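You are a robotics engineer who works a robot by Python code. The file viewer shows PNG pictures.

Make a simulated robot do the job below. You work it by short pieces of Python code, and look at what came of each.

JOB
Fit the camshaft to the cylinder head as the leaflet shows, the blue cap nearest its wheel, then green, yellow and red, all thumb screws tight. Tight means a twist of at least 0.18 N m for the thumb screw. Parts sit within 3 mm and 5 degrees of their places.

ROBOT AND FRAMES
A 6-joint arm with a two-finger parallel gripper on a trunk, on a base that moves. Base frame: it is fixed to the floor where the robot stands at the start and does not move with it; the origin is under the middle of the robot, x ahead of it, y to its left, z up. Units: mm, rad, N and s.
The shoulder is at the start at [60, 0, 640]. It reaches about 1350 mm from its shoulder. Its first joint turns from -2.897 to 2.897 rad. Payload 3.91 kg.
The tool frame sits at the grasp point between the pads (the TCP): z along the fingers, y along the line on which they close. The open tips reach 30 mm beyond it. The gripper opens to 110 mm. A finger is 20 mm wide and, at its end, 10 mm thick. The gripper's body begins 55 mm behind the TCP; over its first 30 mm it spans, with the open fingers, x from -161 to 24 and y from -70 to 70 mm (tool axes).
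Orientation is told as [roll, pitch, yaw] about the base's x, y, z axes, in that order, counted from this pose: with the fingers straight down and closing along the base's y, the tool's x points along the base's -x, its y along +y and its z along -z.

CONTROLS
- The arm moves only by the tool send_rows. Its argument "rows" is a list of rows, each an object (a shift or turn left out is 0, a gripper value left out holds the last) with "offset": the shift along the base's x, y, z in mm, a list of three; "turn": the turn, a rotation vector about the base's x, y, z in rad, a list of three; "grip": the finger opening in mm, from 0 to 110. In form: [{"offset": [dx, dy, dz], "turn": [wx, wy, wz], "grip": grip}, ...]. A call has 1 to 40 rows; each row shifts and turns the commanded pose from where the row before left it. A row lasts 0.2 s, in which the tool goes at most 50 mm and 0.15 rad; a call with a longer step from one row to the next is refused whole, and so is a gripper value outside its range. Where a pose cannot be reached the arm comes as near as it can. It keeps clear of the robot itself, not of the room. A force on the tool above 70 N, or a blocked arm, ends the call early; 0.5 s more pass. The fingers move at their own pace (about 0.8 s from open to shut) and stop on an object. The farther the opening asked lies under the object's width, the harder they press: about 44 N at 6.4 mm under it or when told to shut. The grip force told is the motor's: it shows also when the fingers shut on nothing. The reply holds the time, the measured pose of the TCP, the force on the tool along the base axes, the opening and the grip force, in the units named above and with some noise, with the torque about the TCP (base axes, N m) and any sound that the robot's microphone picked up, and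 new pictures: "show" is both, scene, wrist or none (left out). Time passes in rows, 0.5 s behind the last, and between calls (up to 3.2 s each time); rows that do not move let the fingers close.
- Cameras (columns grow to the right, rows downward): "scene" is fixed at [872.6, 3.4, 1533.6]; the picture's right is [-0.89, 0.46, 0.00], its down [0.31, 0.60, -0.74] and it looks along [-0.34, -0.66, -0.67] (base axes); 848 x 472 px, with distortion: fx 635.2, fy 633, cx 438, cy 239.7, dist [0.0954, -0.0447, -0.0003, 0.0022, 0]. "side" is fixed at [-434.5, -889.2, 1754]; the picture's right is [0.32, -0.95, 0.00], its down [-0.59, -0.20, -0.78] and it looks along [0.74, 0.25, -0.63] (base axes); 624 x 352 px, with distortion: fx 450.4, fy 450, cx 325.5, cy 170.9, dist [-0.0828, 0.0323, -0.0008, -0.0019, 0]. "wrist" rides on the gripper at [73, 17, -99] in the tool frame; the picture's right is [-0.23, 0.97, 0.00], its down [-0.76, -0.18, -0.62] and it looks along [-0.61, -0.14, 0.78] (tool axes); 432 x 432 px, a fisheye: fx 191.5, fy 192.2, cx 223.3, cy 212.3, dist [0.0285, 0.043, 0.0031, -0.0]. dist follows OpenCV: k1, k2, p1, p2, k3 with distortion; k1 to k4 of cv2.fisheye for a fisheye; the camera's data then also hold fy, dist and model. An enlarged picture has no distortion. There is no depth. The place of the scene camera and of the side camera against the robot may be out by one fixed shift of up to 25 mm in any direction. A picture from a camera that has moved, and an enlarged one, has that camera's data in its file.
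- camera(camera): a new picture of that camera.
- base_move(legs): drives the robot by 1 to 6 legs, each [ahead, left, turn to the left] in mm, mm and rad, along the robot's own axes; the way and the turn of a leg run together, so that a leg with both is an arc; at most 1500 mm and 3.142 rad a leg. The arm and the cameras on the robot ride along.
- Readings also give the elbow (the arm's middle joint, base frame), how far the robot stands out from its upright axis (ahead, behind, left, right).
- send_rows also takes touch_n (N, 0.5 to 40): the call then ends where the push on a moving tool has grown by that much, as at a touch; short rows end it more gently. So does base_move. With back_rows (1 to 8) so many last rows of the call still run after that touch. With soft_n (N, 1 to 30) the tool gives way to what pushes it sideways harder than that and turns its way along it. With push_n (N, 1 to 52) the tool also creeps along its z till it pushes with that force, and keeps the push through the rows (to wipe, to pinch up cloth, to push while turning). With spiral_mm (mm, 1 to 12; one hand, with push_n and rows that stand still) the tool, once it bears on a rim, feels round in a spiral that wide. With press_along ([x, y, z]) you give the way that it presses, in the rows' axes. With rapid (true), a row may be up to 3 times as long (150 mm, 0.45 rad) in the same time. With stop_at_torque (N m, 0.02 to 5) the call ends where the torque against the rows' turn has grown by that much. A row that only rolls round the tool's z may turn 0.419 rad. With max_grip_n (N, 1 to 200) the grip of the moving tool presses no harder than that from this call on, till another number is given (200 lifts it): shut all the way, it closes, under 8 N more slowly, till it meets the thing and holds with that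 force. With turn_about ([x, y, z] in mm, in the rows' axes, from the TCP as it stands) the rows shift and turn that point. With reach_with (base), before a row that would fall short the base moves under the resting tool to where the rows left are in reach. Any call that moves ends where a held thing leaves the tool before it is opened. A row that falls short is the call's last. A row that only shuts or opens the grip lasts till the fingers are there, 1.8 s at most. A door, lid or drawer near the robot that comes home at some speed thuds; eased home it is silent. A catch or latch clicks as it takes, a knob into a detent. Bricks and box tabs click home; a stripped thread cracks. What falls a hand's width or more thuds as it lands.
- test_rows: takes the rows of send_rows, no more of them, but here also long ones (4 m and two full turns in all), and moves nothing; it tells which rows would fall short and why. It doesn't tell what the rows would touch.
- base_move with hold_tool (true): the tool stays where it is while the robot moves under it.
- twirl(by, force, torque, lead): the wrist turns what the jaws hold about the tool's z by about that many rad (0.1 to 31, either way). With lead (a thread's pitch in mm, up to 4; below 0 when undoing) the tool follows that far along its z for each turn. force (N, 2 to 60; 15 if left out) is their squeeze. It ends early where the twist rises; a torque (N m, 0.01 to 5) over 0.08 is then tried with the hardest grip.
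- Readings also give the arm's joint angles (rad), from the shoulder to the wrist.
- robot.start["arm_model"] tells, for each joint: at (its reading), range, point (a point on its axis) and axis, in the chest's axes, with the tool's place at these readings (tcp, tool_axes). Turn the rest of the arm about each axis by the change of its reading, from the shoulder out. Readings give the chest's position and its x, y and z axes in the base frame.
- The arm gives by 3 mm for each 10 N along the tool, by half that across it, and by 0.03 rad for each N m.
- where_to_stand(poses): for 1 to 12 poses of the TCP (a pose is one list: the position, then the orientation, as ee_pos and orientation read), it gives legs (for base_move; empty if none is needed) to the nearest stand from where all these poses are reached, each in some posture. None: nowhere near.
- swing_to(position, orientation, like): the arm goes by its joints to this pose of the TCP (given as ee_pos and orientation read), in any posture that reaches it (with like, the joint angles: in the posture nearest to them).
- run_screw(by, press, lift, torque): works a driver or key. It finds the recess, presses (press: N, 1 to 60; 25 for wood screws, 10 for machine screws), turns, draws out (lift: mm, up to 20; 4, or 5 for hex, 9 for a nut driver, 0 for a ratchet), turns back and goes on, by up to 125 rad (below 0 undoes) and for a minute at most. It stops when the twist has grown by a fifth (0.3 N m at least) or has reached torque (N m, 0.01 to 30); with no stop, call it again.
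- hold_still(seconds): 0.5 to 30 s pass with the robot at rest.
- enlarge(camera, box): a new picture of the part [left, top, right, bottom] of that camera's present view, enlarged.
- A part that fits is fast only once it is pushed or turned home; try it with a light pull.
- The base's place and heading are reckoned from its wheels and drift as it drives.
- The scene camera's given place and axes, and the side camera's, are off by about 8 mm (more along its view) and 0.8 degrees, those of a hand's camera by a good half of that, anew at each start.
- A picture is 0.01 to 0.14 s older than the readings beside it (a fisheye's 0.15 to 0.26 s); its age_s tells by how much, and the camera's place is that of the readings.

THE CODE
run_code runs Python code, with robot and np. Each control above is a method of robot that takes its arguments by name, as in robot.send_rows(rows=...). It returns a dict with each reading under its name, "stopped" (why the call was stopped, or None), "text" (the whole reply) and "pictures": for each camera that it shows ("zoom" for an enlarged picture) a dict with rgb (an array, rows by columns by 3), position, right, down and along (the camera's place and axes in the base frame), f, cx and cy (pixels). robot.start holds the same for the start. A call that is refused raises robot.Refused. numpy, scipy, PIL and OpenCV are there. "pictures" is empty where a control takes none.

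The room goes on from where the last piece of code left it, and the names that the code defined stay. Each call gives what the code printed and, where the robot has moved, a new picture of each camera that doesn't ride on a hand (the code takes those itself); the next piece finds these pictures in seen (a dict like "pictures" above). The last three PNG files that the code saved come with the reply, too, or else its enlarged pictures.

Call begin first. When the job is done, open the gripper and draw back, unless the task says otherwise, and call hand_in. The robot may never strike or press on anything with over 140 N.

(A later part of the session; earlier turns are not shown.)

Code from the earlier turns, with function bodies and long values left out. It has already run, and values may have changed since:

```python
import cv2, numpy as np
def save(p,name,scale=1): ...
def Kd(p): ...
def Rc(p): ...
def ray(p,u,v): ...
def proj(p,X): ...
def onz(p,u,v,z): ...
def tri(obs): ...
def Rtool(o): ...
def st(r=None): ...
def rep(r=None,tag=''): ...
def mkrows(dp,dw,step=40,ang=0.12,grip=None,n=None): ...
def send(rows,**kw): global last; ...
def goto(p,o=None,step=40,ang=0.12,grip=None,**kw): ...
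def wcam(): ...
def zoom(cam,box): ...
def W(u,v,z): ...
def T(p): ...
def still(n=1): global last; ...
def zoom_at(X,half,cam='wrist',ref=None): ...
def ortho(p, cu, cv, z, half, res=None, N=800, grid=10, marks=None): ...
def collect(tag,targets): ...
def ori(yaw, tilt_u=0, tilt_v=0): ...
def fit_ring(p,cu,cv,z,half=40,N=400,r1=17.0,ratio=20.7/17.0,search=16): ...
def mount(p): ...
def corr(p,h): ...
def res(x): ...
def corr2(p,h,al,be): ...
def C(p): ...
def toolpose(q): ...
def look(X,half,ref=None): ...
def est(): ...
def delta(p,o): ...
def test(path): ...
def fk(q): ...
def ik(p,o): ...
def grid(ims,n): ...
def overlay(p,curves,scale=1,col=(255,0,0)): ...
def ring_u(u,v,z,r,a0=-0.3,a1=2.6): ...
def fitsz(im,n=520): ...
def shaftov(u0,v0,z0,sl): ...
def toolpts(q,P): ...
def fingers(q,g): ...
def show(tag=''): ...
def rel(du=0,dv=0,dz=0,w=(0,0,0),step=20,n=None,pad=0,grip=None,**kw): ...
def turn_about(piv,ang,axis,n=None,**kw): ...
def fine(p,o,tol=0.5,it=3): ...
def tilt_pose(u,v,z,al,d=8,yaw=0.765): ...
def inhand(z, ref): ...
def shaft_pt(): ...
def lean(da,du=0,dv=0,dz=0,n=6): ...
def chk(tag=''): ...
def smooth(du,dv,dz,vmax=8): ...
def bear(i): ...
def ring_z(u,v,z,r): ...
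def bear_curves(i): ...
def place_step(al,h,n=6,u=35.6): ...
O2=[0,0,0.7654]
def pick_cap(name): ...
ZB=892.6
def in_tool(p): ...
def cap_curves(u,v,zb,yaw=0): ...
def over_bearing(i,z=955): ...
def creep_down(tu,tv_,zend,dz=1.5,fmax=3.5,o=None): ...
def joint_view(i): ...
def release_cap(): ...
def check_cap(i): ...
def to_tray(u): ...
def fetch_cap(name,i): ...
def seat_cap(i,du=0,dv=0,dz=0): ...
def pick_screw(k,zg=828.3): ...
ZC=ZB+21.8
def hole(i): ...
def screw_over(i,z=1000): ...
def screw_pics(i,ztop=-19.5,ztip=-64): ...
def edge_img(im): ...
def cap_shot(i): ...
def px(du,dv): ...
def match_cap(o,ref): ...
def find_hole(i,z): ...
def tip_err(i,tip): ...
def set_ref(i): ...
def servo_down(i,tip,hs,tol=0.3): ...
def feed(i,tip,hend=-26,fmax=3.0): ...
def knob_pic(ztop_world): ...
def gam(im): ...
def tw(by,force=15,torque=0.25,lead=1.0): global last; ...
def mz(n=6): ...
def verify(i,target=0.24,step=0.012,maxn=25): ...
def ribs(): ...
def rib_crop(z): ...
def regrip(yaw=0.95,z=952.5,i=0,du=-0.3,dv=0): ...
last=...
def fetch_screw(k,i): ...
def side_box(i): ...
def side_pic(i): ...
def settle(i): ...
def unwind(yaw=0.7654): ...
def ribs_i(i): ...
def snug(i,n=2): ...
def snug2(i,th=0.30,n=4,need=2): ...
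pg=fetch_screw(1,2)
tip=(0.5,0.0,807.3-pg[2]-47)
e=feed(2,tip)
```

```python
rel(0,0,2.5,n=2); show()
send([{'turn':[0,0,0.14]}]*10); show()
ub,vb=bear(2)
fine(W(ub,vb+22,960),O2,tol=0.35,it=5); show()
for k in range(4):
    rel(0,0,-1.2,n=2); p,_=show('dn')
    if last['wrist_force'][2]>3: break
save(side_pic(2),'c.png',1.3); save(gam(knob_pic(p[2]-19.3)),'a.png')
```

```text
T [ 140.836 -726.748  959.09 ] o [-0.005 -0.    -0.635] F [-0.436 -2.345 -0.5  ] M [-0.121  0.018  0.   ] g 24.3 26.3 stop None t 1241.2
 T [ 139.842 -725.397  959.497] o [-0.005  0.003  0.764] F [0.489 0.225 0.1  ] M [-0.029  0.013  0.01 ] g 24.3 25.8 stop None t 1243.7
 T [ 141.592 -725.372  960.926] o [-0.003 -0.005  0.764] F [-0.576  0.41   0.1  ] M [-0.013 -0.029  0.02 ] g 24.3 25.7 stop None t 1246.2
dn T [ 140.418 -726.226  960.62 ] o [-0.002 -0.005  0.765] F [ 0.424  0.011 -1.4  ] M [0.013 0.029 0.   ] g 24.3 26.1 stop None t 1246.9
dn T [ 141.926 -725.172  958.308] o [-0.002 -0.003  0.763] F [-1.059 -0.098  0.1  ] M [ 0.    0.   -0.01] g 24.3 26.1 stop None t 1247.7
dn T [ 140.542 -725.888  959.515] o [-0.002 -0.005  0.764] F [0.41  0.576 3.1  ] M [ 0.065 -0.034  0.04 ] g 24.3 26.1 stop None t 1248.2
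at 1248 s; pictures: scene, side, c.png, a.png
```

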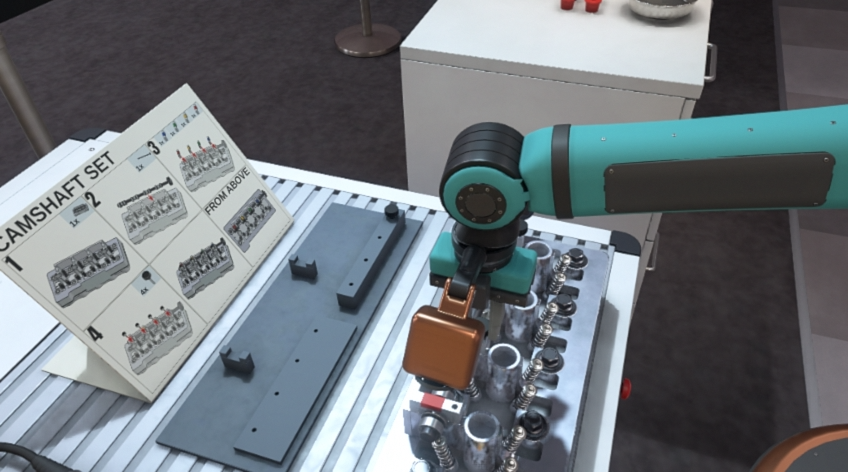

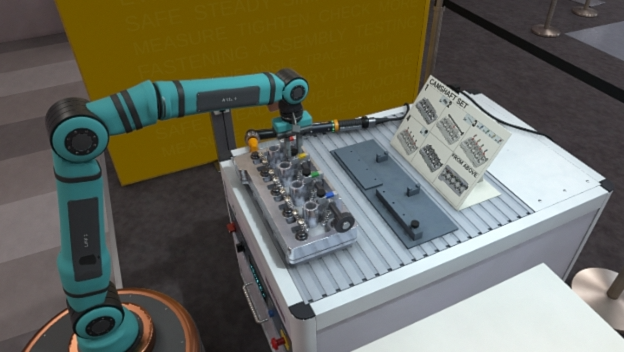

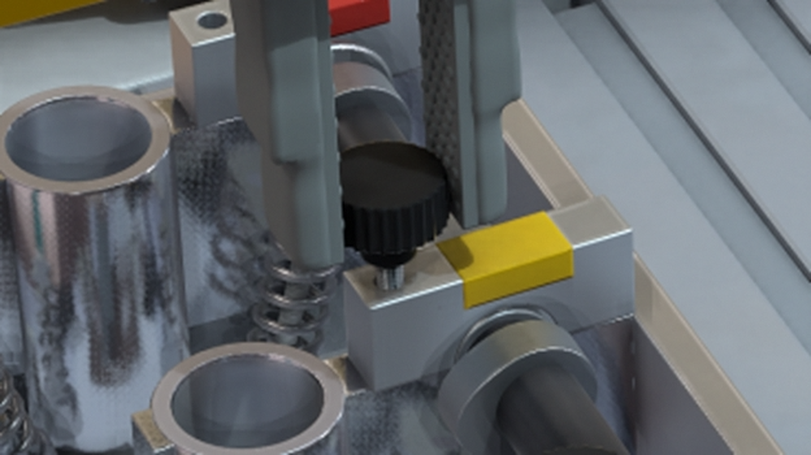

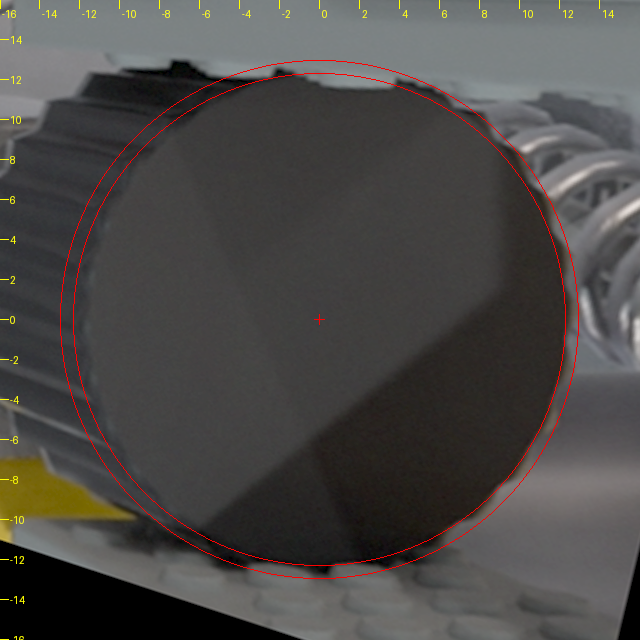

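```python
j=joint_view(2)
u,v=hole(2); z=look(W(u-4,v,915),14)
save(np.vstack([j,grid([gam(ortho(z,u-4,v,ZC,12,N=600,grid=2,marks=[(ub,vb+22,3.3)])),gam(fitsz(cv2.resize(z['rgb'],None,fx=2,fy=2),600))],2)]),'a.png')
```

```text
at 1248 s; pictures: a.png
```

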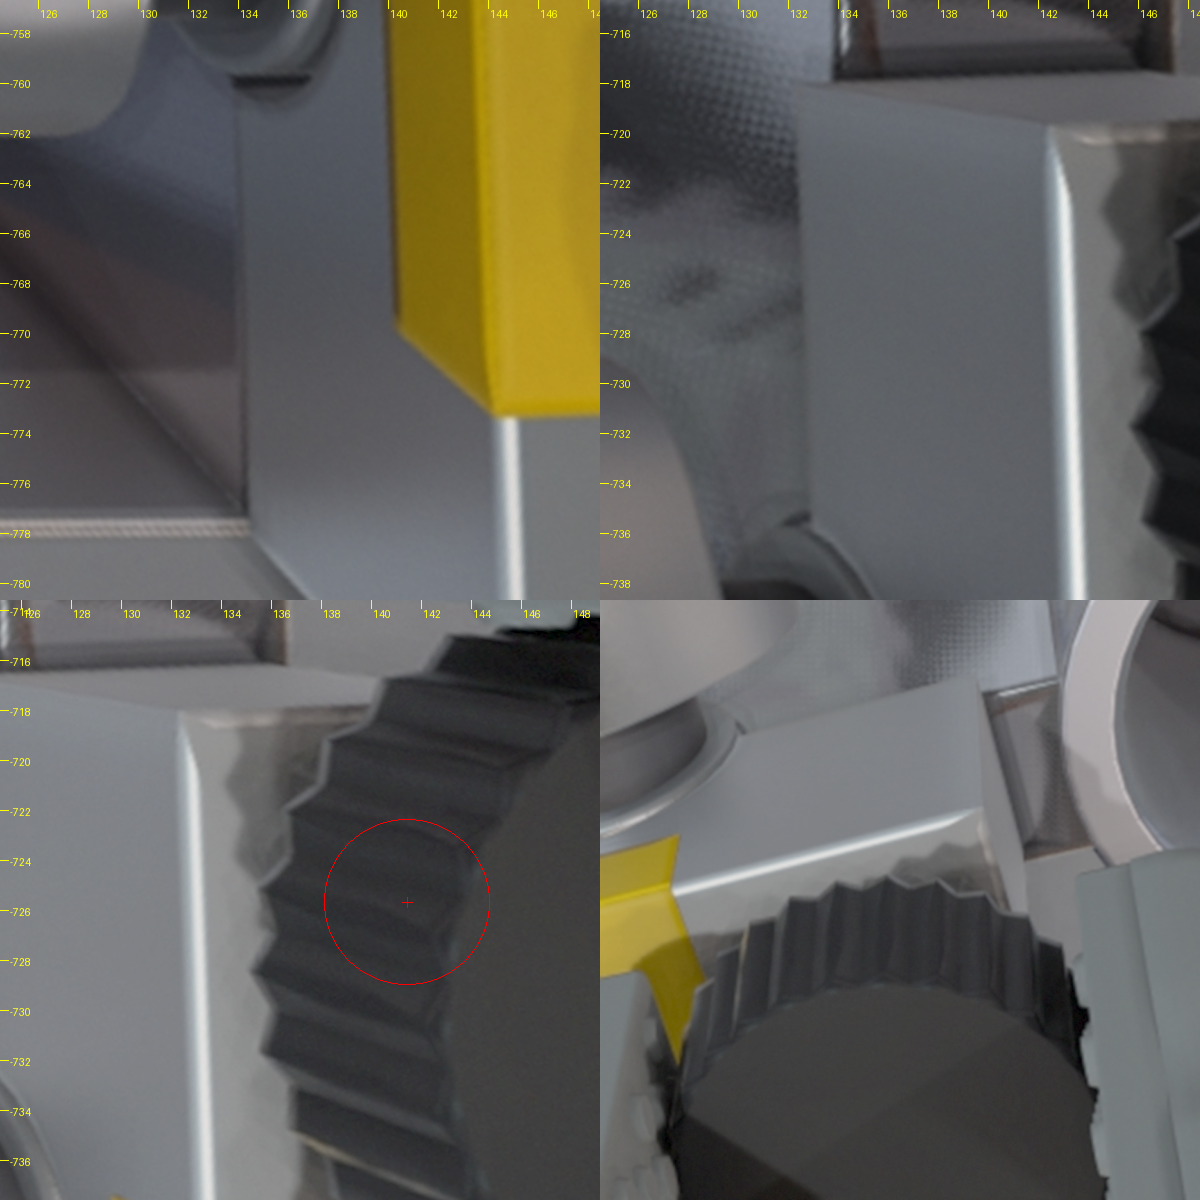

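```python
def joint_in(i):
    u,v=bear(i); b=look(W(u-6,v+26,ZB),9)
    return gam(ortho(b,u-6,v+27,ZB,7,N=420,grid=1))
rel(0,0,3,n=2); show(); ims=[joint_in(2)]
for k in range(2):
    rel(0.8,0.1,0,n=2); still(); show(); ims.append(joint_in(2))
save(grid(ims,3),'a.png')
```

```text
T [ 140.917 -726.194  959.851] o [-0.     0.001  0.77 ] F [ 0.116  0.993 -0.2  ] M [-0.029  0.013  0.03 ] g 24.3 26.2 stop None t 1249.2
 T [ 141.577 -726.164  959.827] o [-0.001  0.001  0.77 ] F [-0.504  0.341  0.4  ] M [ 0.028  0.015 -0.05 ] g 24.3 25.6 stop None t 1250.2
 T [ 143.15  -726.544  959.707] o [-0.002  0.002  0.77 ] F [0.7   0.301 0.3  ] M [ 0.    0.   -0.02] g 24.3 25.7 stop None t 1251.4
at 1251 s; pictures: scene, side, a.png
```

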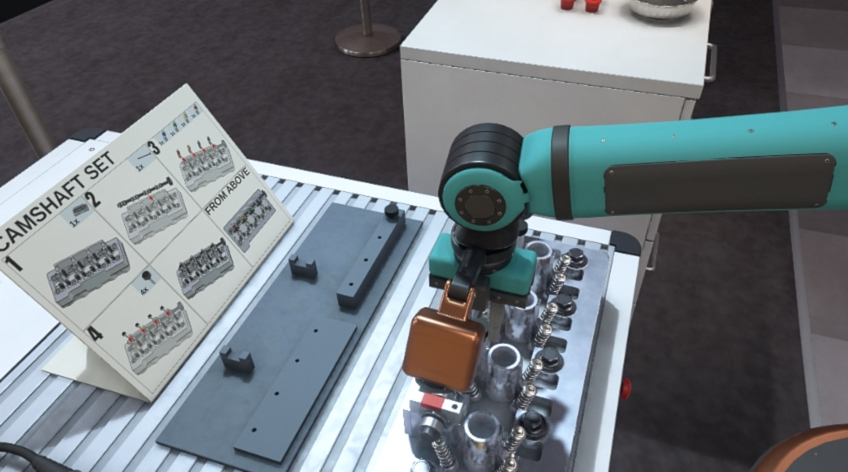

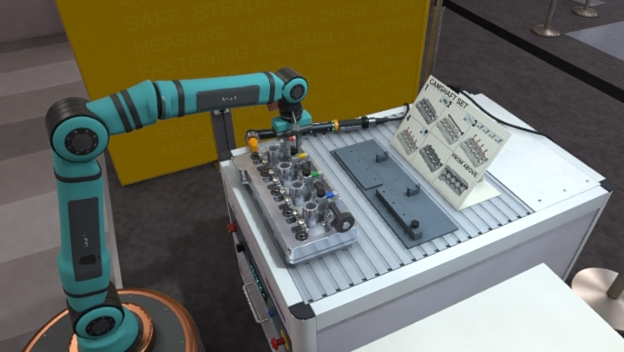

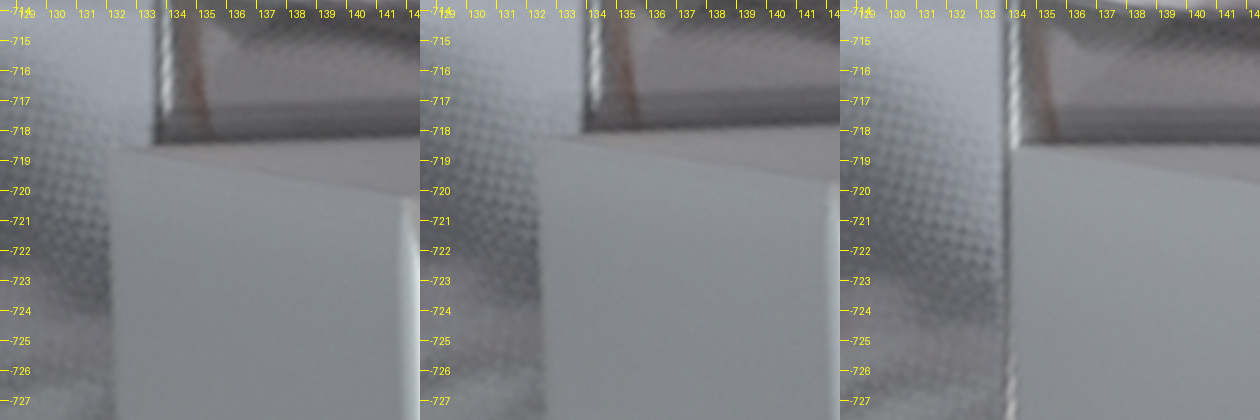

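```python
rel(-0.3,0.5,-1,n=2); show()
for k in range(5):
    rel(0,0,-1.2,n=2); p,_=show('dn')
    if last['wrist_force'][2]>3: break
save(joint_in(2),'a.png'); save(side_pic(2),'c.png',1.3)
```

```text
T [ 142.234 -725.491  958.802] o [-0.002  0.001  0.77 ] F [ 0.486  0.366 -0.9  ] M [-0.007 -0.007  0.02 ] g 24.3 26.2 stop None t 1252.2
dn T [ 142.069 -724.562  958.256] o [-0.003  0.003  0.77 ] F [-0.055 -0.638 -0.5  ] M [-0.036  0.034  0.   ] g 24.3 25.7 stop None t 1253.0
dn T [ 142.817 -724.699  956.94 ] o [-0.002  0.001  0.77 ] F [ 0.739 -1.254  0.6  ] M [-0.056 -0.03  -0.02 ] g 24.3 25.7 stop None t 1253.6
dn T [ 142.31  -725.475  956.264] o [-0.003  0.001  0.77 ] F [-0.235  0.914  0.5  ] M [-0.056 -0.016 -0.01 ] g 24.3 25.5 stop None t 1254.2
dn T [ 142.337 -725.484  956.221] o [-0.003  0.003  0.77 ] F [-2.059  0.301  2.8  ] M [ 0.022 -0.035  0.01 ] g 24.3 26.0 stop None t 1254.6
dn T [ 142.331 -725.505  956.242] o [-0.003  0.002  0.77 ] F [-0.812  1.323  5.1  ] M [ 0.043 -0.013 -0.02 ] g 24.3 25.7 stop None t 1255.1
at 1255 s; pictures: scene, side, a.png, c.png
```

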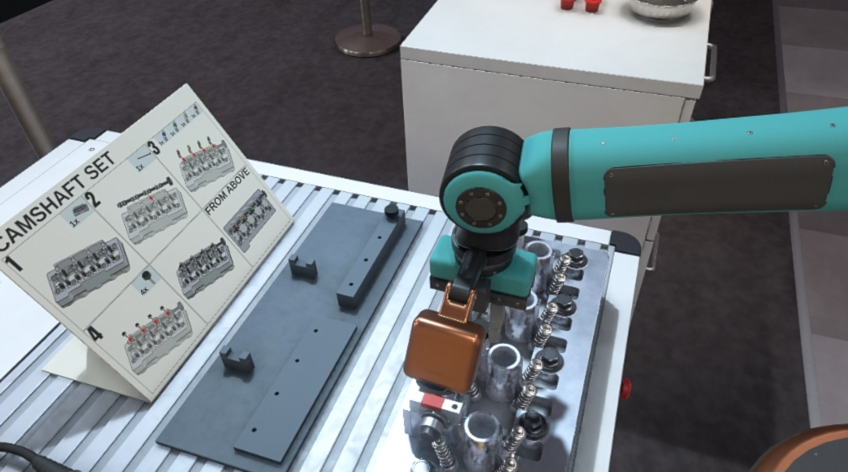

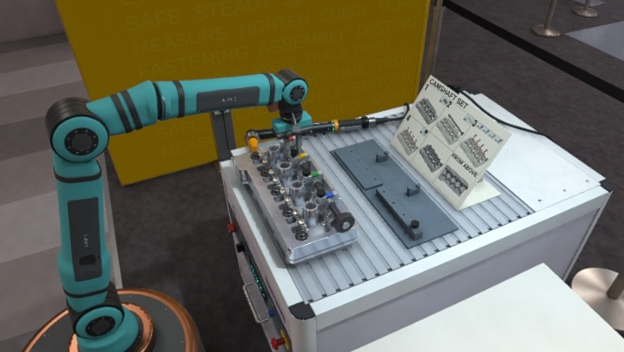

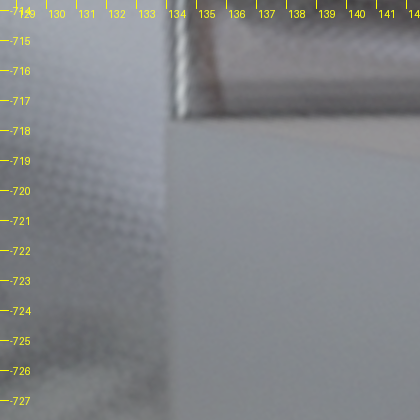

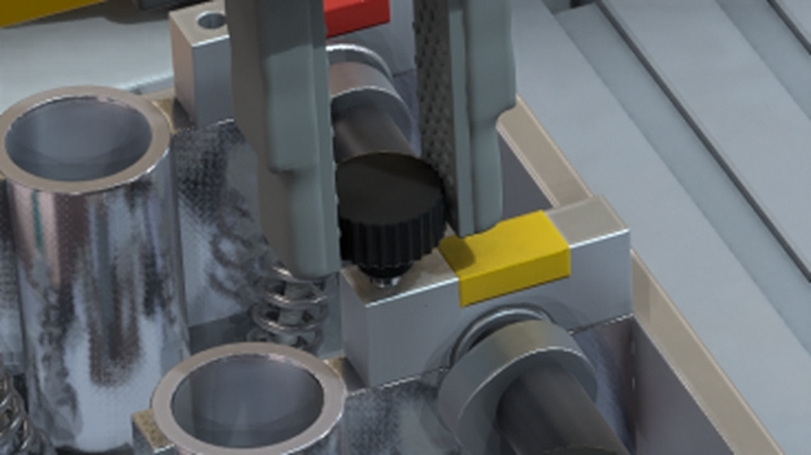

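```python
def run_down(i):
    rel(0,0,1.2); send([{'grip':33}],max_grip_n=200)
    u,v=hole(i)
    fine(W(u+0.1,v,956.5),O2,tol=0.4,it=5); show()
    im=gam(knob_pic(937.3)); s0=side_pic(i)
    send([{'grip':0}],max_grip_n=15); still(); rel(0,0,-1.0); still(); show('push')
    tw(12.5,torque=0.27); s1=side_pic(i)
    save(im,'a.png'); save(grid([s0,s1],2),'c.png',1.3)
run_down(2)
```

```text
T [ 140.776 -725.126  955.672] o [-0.002 -0.001  0.77 ] F [ 0.217 -0.207  0.5  ] M [-0.021  0.007  0.01 ] g 32.6 0.0 stop None t 1260.0
push T [ 141.14  -724.968  955.251] o [-0.001 -0.001  0.77 ] F [-3.683  0.189  1.9  ] M [-0.065  0.034 -0.01 ] g 24.8 12.8 stop None t 1262.4
['fingers rolled: 12.497', 'strokes: 5']
twirl T [ 142.381 -724.913  953.029] o [ 0.004 -0.012 -2.32 ] F [ 0.504 -0.341  0.4  ] M [-0.022  0.021 -0.01 ] g 38.8 0.0 stop None t 1300.6
at 1301 s; pictures: scene, side, a.png, c.png
```

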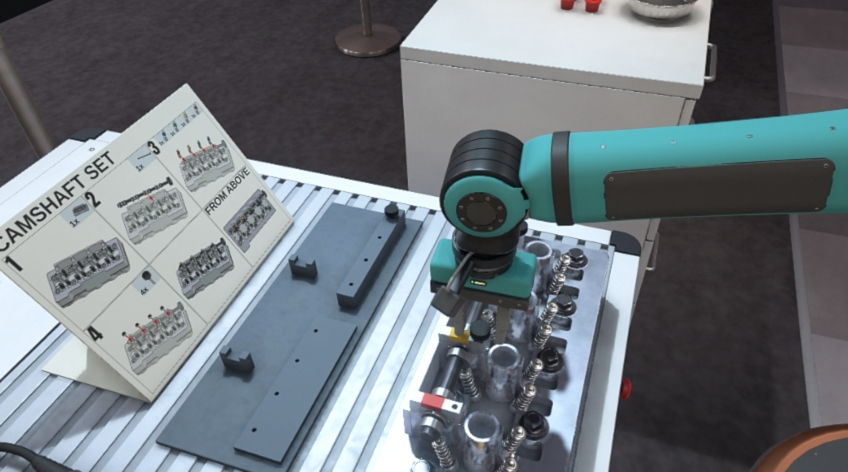

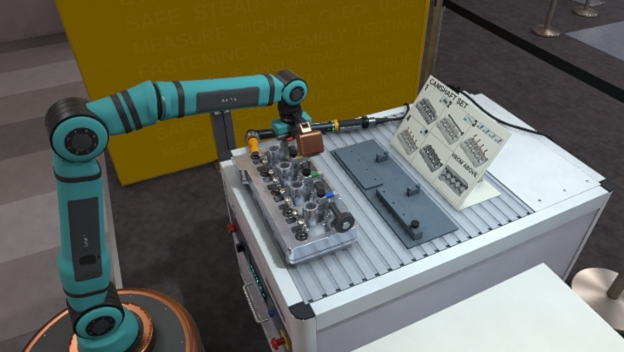

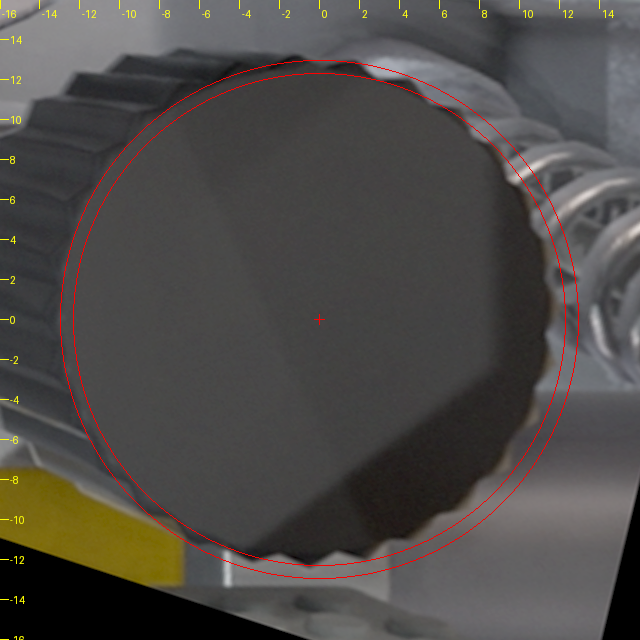

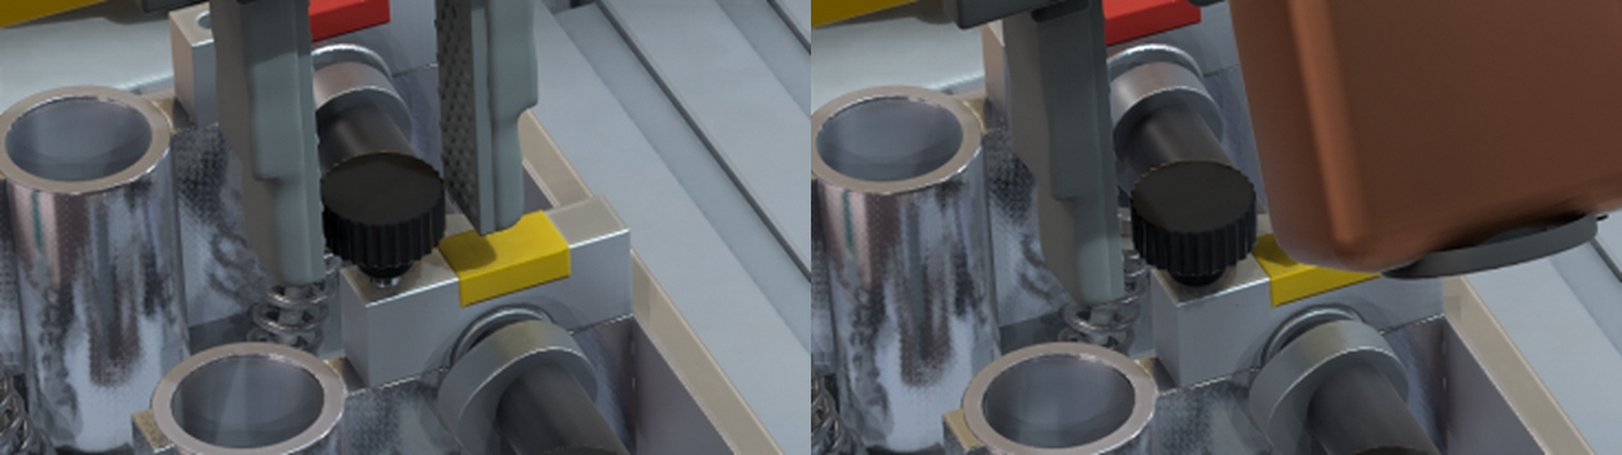

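```python
r=tw(31,torque=0.27)
show('after')
```

```text
['fingers rolled: 13.456', 'strokes: 8', 'stopped: the twist at the wrist rose to the torque asked for']
twirl T [ 142.503 -725.622  949.178] o [-0.002 -0.009 -0.158] F [ 0.62   0.652 -0.5  ] M [-0.014 -0.     0.04 ] g 38.9 0.0 stop the twist at the wrist rose to the torque asked for t 1373.3
after T [ 142.503 -725.622  949.178] o [-0.002 -0.009 -0.158] F [ 0.62   0.652 -0.5  ] M [-0.014 -0.     0.04 ] g 38.9 0.0 stop the twist at the wrist rose to the torque asked for t 1373.3
at 1373 s; pictures: scene, side
```

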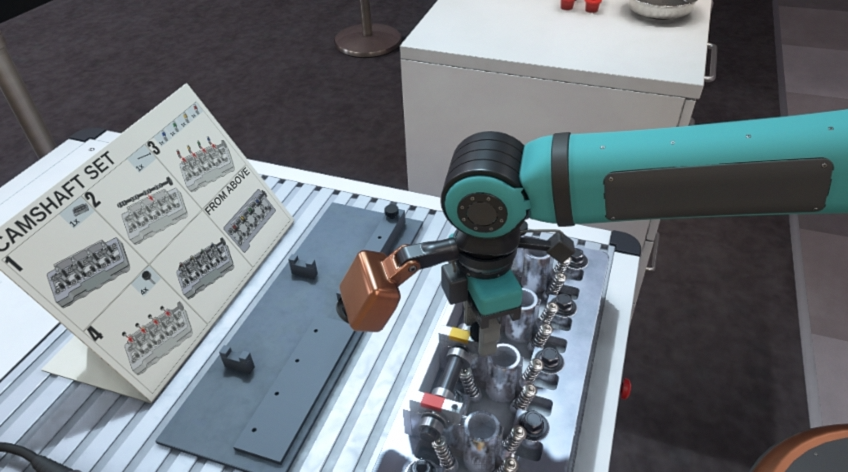

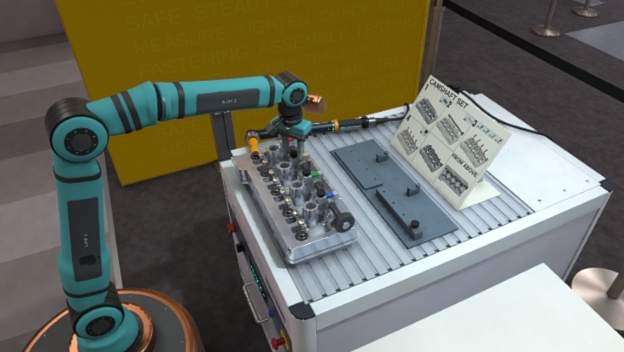

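```python
print(hole(2),hole(3))
```

```text
[ 141.122 -725.547] [ 243.222 -724.996]
at 1373 s; pictures: none, as the robot has not moved
```

```python
unwind(0.95); show('unw'); snug2(2)
```

```text
unw T [ 141.603 -725.179  949.355] o [-0.004 -0.01   0.953] F [-0.652  0.62  -0.1  ] M [-0.022  0.035  0.   ] g 38.9 0.0 stop None t 1375.7
regrip T [ 141.25  -725.181  953.   ] o [-0.005 -0.004  0.954] F [ 2.171 -1.925  0.   ] M [ 0.001 -0.028 -0.01 ] g 24.2 43.6 stop None t 1380.6
  turned 0.244 [-0.02, -0.06, 0.15] None {}
regrip T [ 141.318 -725.718  951.822] o [0.004 0.002 0.946] F [ 2.179  0.55  -1.1  ] M [-0.042 -0.015  0.01 ] g 24.1 44.2 stop None t 1394.8
  turned 0.234 [0.01, -0.05, 0.2] None {}
regrip T [ 141.314 -726.341  954.463] o [ 0.003 -0.     0.95 ] F [1.682 0.609 0.6  ] M [-0.021 -0.008 -0.01 ] g 23.9 43.9 stop None t 1407.7
  turned 0.157 [-0.01, -0.06, -0.02] stopped in row 18: the torque grew by the amount asked; the commanded pose is now the measured one {'stopped in row 18': 'the torque grew by the amount asked; the commanded pose is now the measured one'}
regrip T [ 140.851 -725.094  952.931] o [0.002 0.001 0.953] F [-3.222  1.545  0.5  ] M [-0.013 -0.043 -0.02 ] g 24.1 44.1 stop None t 1419.2
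  turned 0.236 [-0.01, -0.02, 0.24] None {}
at 1429 s; pictures: scene, side, a.png
```

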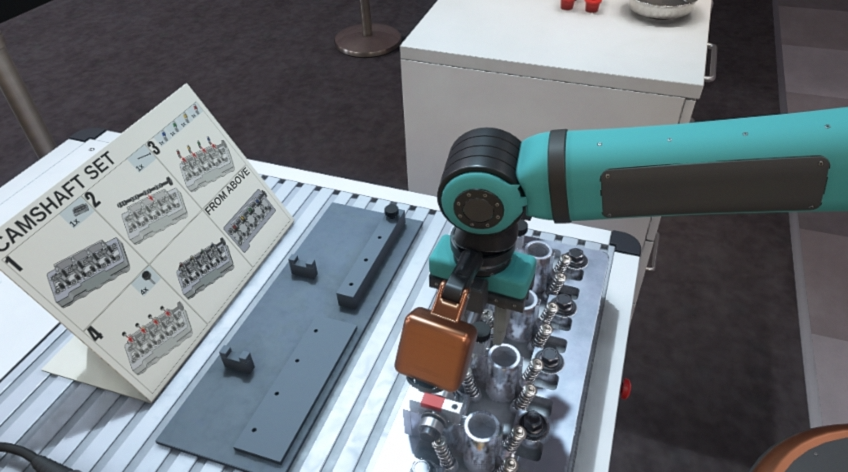

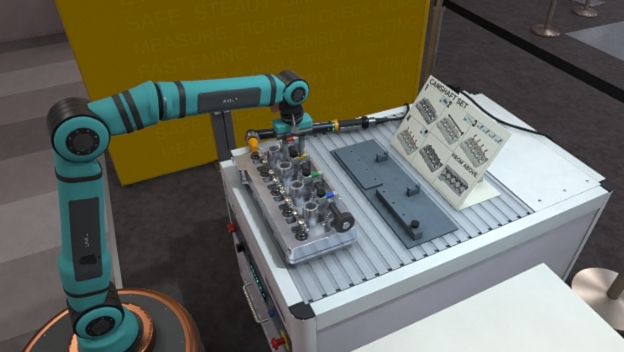

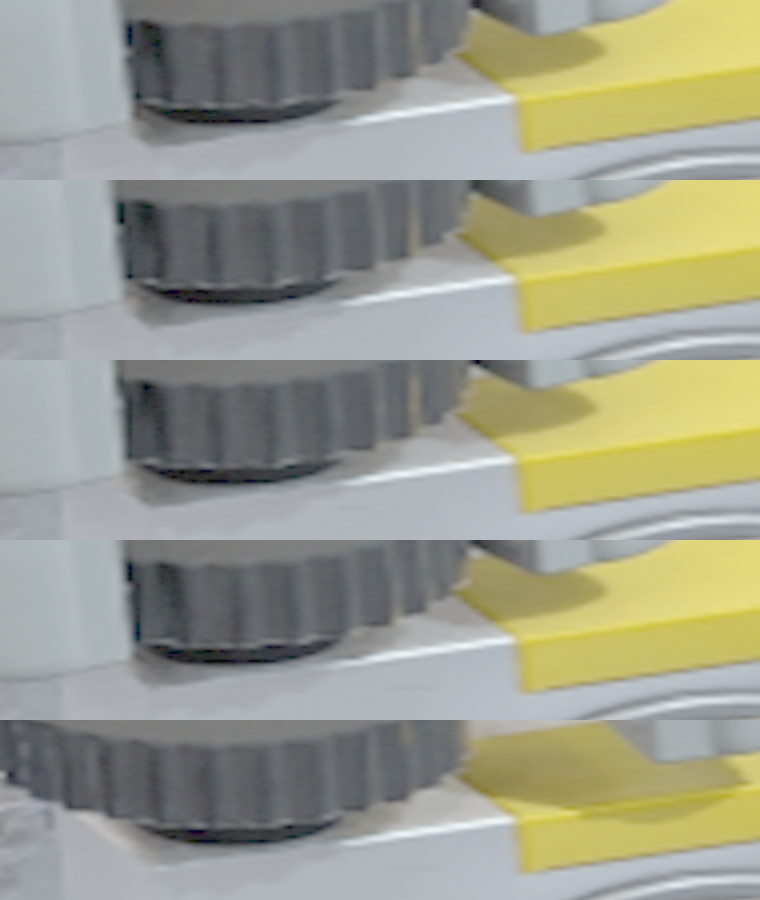

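```python
snug2(2,n=3)
```

```text
regrip T [ 140.902 -725.13   952.429] o [0.    0.005 0.949] F [-1.237 -4.205  0.4  ] M [-0.056 -0.03  -0.05 ] g 24.3 44.1 stop None t 1434.3
  turned 0.019 [0.02, -0.02, -0.06] stopped in row 4: the torque grew by the amount asked; the commanded pose is now the measured one {'stopped in row 4': 'the torque grew by the amount asked; the commanded pose is now the measured one'}
regrip T [ 141.16  -725.274  952.051] o [-0.002 -0.     0.946] F [-1.157 -1.798 -0.4  ] M [-0.021 -0.022  0.   ] g 24.2 44.4 stop None t 1440.0
  turned 0.021 [-0.01, -0.03, -0.09] stopped in row 4: the torque grew by the amount asked; the commanded pose is now the measured one {'stopped in row 4': 'the torque grew by the amount asked; the commanded pose is now the measured one'}
at 1442 s; pictures: scene, side, a.png
```

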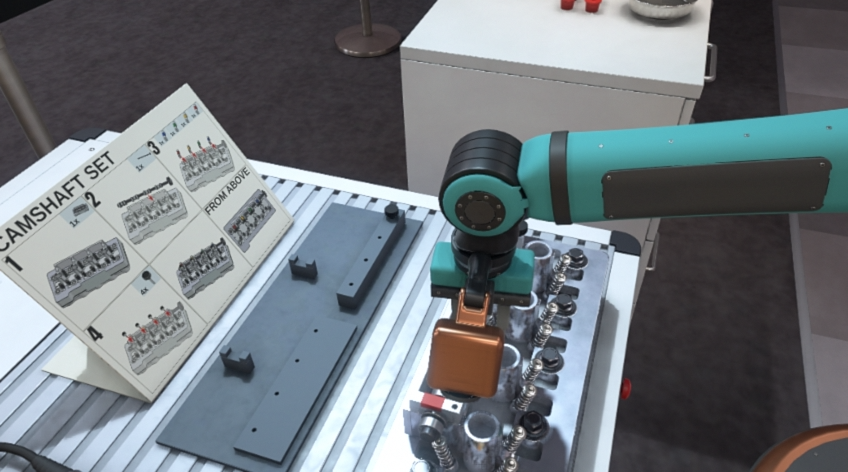

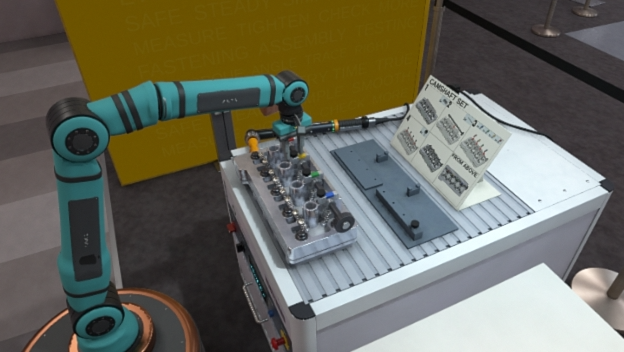

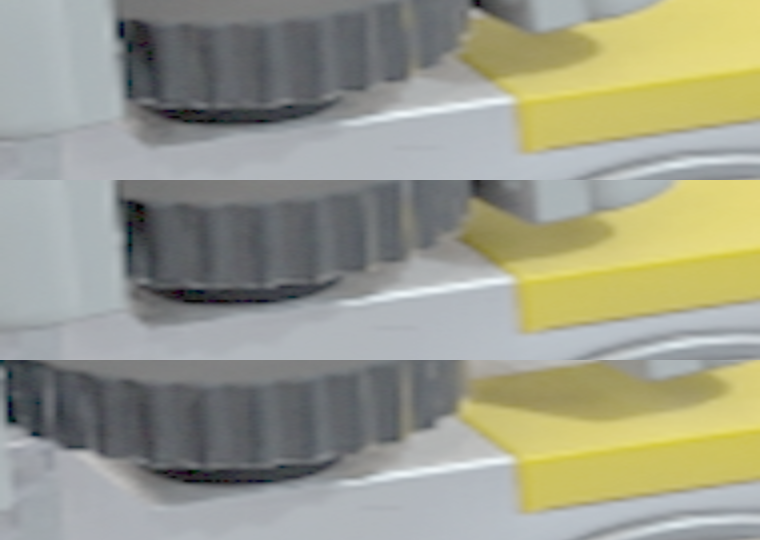

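```python
rel(0,0,35,step=8); goto(W(*hole(2),1000),O2); show('up')
pg=fetch_screw(0,3); print(pg)
```

```text
up T [ 141.361 -727.02   999.338] o [-0.003 -0.002  0.767] F [ 0.294 -0.417  0.2  ] M [0.021 0.022 0.05 ] g 38.3 0.1 stop None t 1444.5
at screw T [-179.453 -982.085  828.774] o [0.006 0.002 0.758] F [0.279 0.149 0.1  ] M [-0.007 -0.007 -0.04 ] g 38.3 0.0 stop None t 1455.9
closed T [-179.103 -982.373  828.544] o [0.01  0.004 0.758] F [ 0.373 -0.769 -0.2  ] M [-0.036  0.006  0.   ] g 24.4 43.8 stop None t 1457.0
lift T [-178.735 -982.177  838.95 ] o [0.009 0.002 0.758] F [ 0.149 -0.279 -0.2  ] M [-0.014  0.014  0.03 ] g 24.4 43.3 stop None t 1458.5
lift T [-178.118 -981.214  879.271] o [0.009 0.003 0.759] F [-0.877  1.109  0.5  ] M [-0.008  0.021  0.   ] g 24.4 43.7 stop None t 1462.0
over T [ 242.206 -724.818 1000.63 ] o [ 0.    -0.007  0.759] F [ 0.156 -0.562  0.1  ] M [-0.014 -0.     0.01 ] g 24.4 43.6 stop None t 1470.2
[-179.103 -982.373  828.544]
at 1470 s; pictures: scene, side, a.png
```

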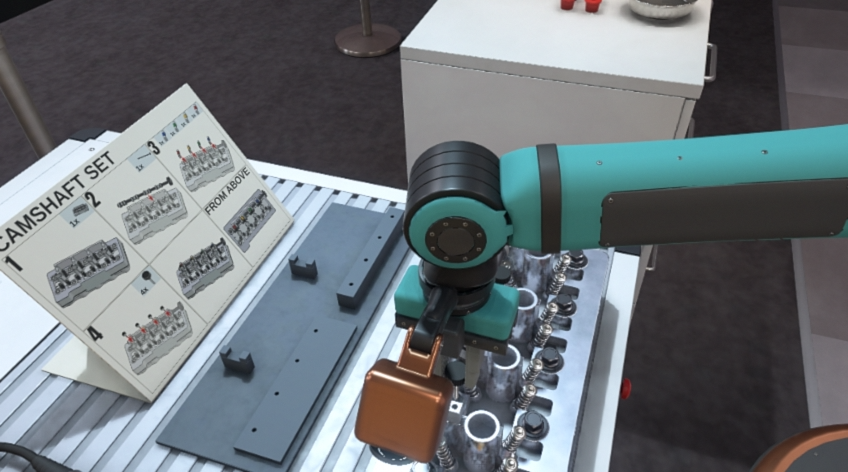

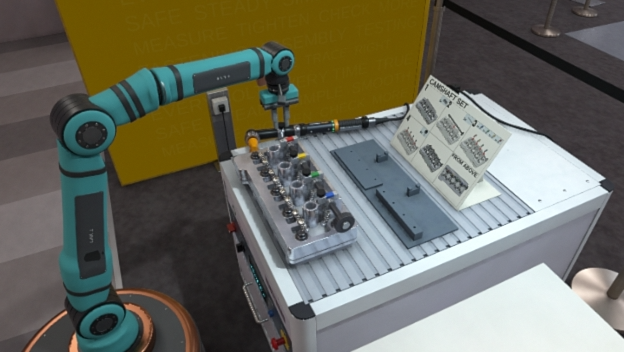

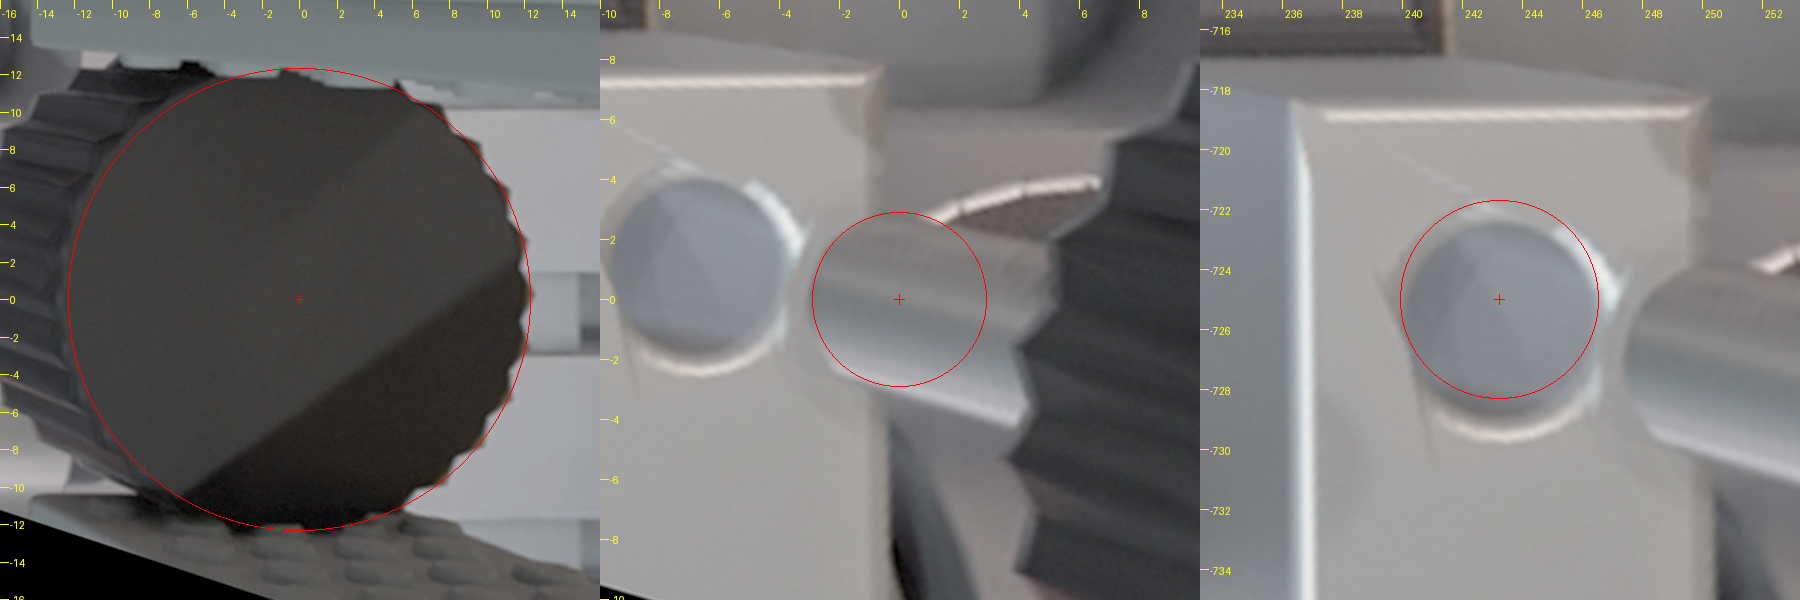

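```python
tip=(-0.05,0,807.3-pg[2]-47)
o=set_ref(3)
ims=servo_down(3,tip,[8,2.5],tol=0.35)
save(grid([o[::2,::2]]+ims,3),'a.png',2)
show()
```

```text
hole [ 243.22  -725.676] 3.2451265960930487
h 18.0 err 0.58 -0.86 score 0.99 F [ 0.156 -0.562  0.1  ]
h 8.8 err 0.11 -0.12 score 0.95 F [ 0.011 -0.424 -0.6  ]
h 8.8 err 0.11 -0.12 score 0.95 F [ 0.011 -0.424 -0.6  ]
h 2.2 err -0.50 0.38 score 0.85 F [ 0.721 -0.548  0.4  ]
h 2.1 err 0.38 -0.31 score 0.96 F [ 0.37  -0.627  0.7  ]
h 2.1 err 0.38 -0.38 score 0.96 F [-0.21  -0.076 -0.3  ]
h 2.0 err 0.36 -0.35 score 0.96 F [ 0.014 -0.566  0.4  ]
h 2.0 err -0.28 -0.23 score 0.96 F [-0.421 -0.152 -0.6  ]
h 2.0 err -0.28 -0.23 score 0.97 F [-0.779  0.051  0.2  ]
 T [ 242.831 -725.355  984.763] o [ 0.001 -0.006  0.759] F [-0.359  0.203 -0.4  ] M [-0.001  0.028  0.01 ] g 24.4 44.1 stop None t 1475.0
at 1475 s; pictures: scene, side
```

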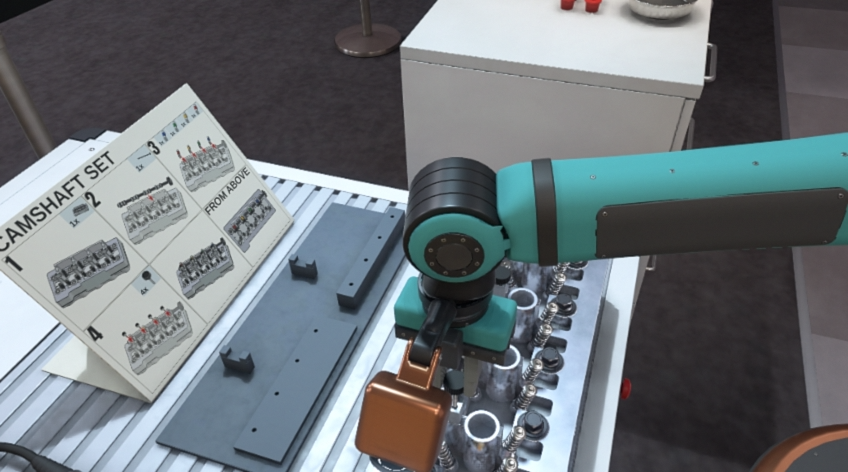

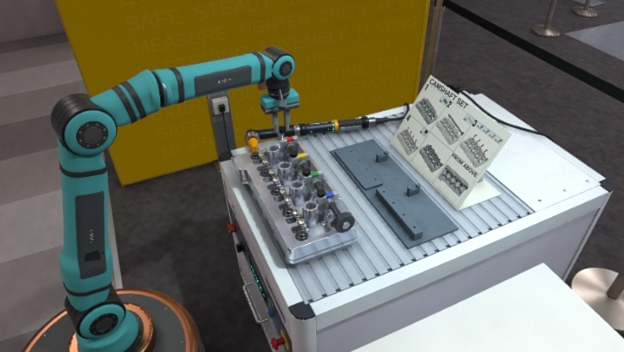

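```python
e=feed(3,tip); show()
save(grid([joint_in(3),side_pic(3)],2),'a.png')
```

```text
h 2.1 err 0.15 0.23 score 0.95 F [-0.359  0.203 -0.4  ]
h 1.2 err -0.22 0.28 score 0.93 F [0.471 0.932 0.2  ]
h 0.1 err -0.18 0.79 score 0.95 F [-1.399 -0.601  0.1  ]
h -2.2 err -0.26 0.32 score 0.91 F [-0.265 -0.714 -0.6  ]
h -3.3 err -0.98 0.46 score 0.90 F [-0.279 -0.149 -1.   ]
h -4.2 err 0.32 0.26 score 0.95 F [-0.424 -0.011 -0.4  ]
h -6.5 err -0.01 -0.21 score 0.94 F [-0.431  0.272 -0.6  ]
h -7.7 err 0.32 -0.46 score 0.92 F [ 0.859 -0.403  1.8  ]
h -11.5 err -0.47 -0.08 score 0.78 F [ 0.322 -1.548 -0.3  ]
h -14.1 err -0.40 -0.20 score 0.42 F [ 0.489  0.225 -0.7  ]
h -16.8 err 0.00 0.41 score 0.73 F [ 0.294 -0.417 -0.5  ]
h -18.6 err -0.55 0.02 score 0.72 F [1.334 0.388 0.7  ]
h -20.2 err -0.18 -0.16 score 0.64 F [ 2.356 -0.86  -0.1  ]
h -20.4 err 0.19 -0.37 score 0.60 F [ 1.787 -0.733  1.3  ]
h -21.2 err 0.18 -0.21 score 0.63 F [0.606 1.218 3.6  ]
 T [ 242.166 -723.74   961.418] o [ 0.002 -0.008  0.759] F [0.606 1.218 3.6  ] M [ 0.043 -0.027 -0.01 ] g 24.4 43.9 stop None t 1484.1
Traceback (most recent call last):
  File "code108", line 2, in <module>
    save(grid([joint_in(3),side_pic(3)],2),'a.png')
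         ~~~~^^^^^^^^^^^^^^^^^^^^^^^^^^^^^
  File "code20", line 5, in grid
    return np.vstack([np.hstack(ims[i:i+n]) for i in range(0,len(ims),n)])
                      ~~~~~~~~~^^^^^^^^^^^^
ValueError: all the input array dimensions except for the concatenation axis must match exactly, but along dimension 0, the array at index 0 has size 420 and the array at index 1 has size 350
at 1484 s; pictures: scene, side, 2795_zoom.png, 2798_zoom.png, 2799_zoom.png
```

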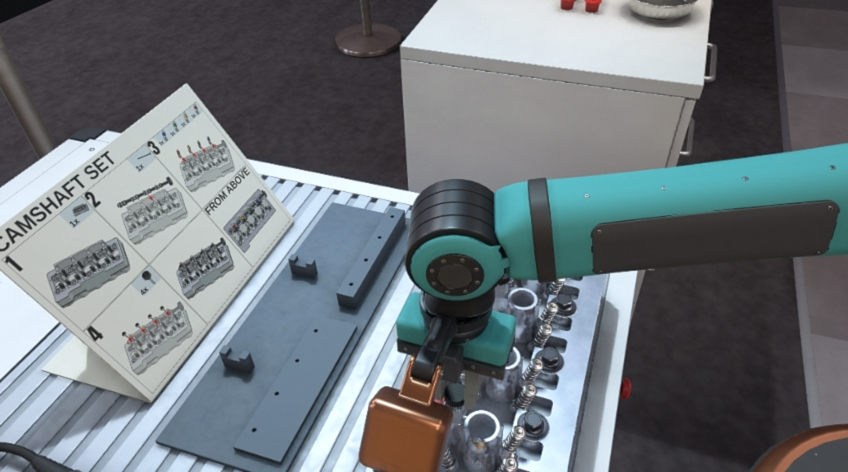

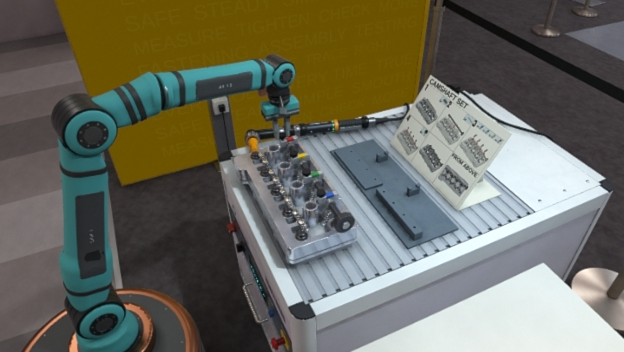

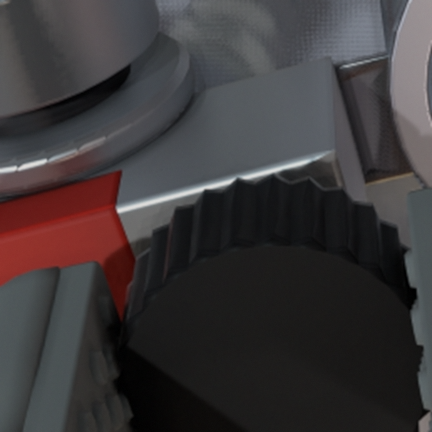

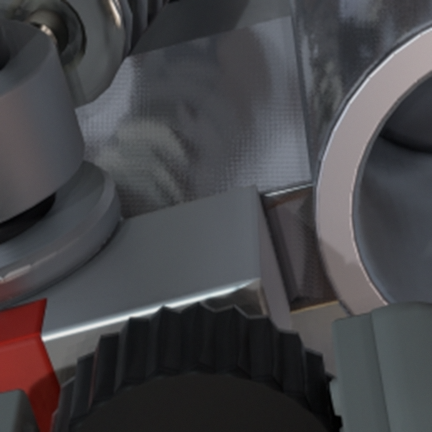

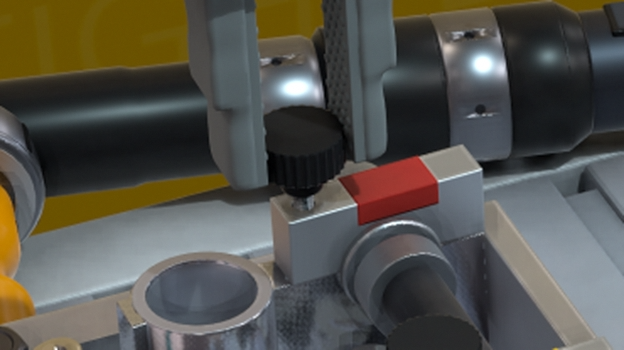

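```python
save(joint_in(3),'a.png',2); print(bear(3),hole(3))
save(joint_view(3),'b.png')
```

```text
[ 243.542 -747.096] [ 243.222 -724.996]
at 1484 s; pictures: a.png, b.png
```

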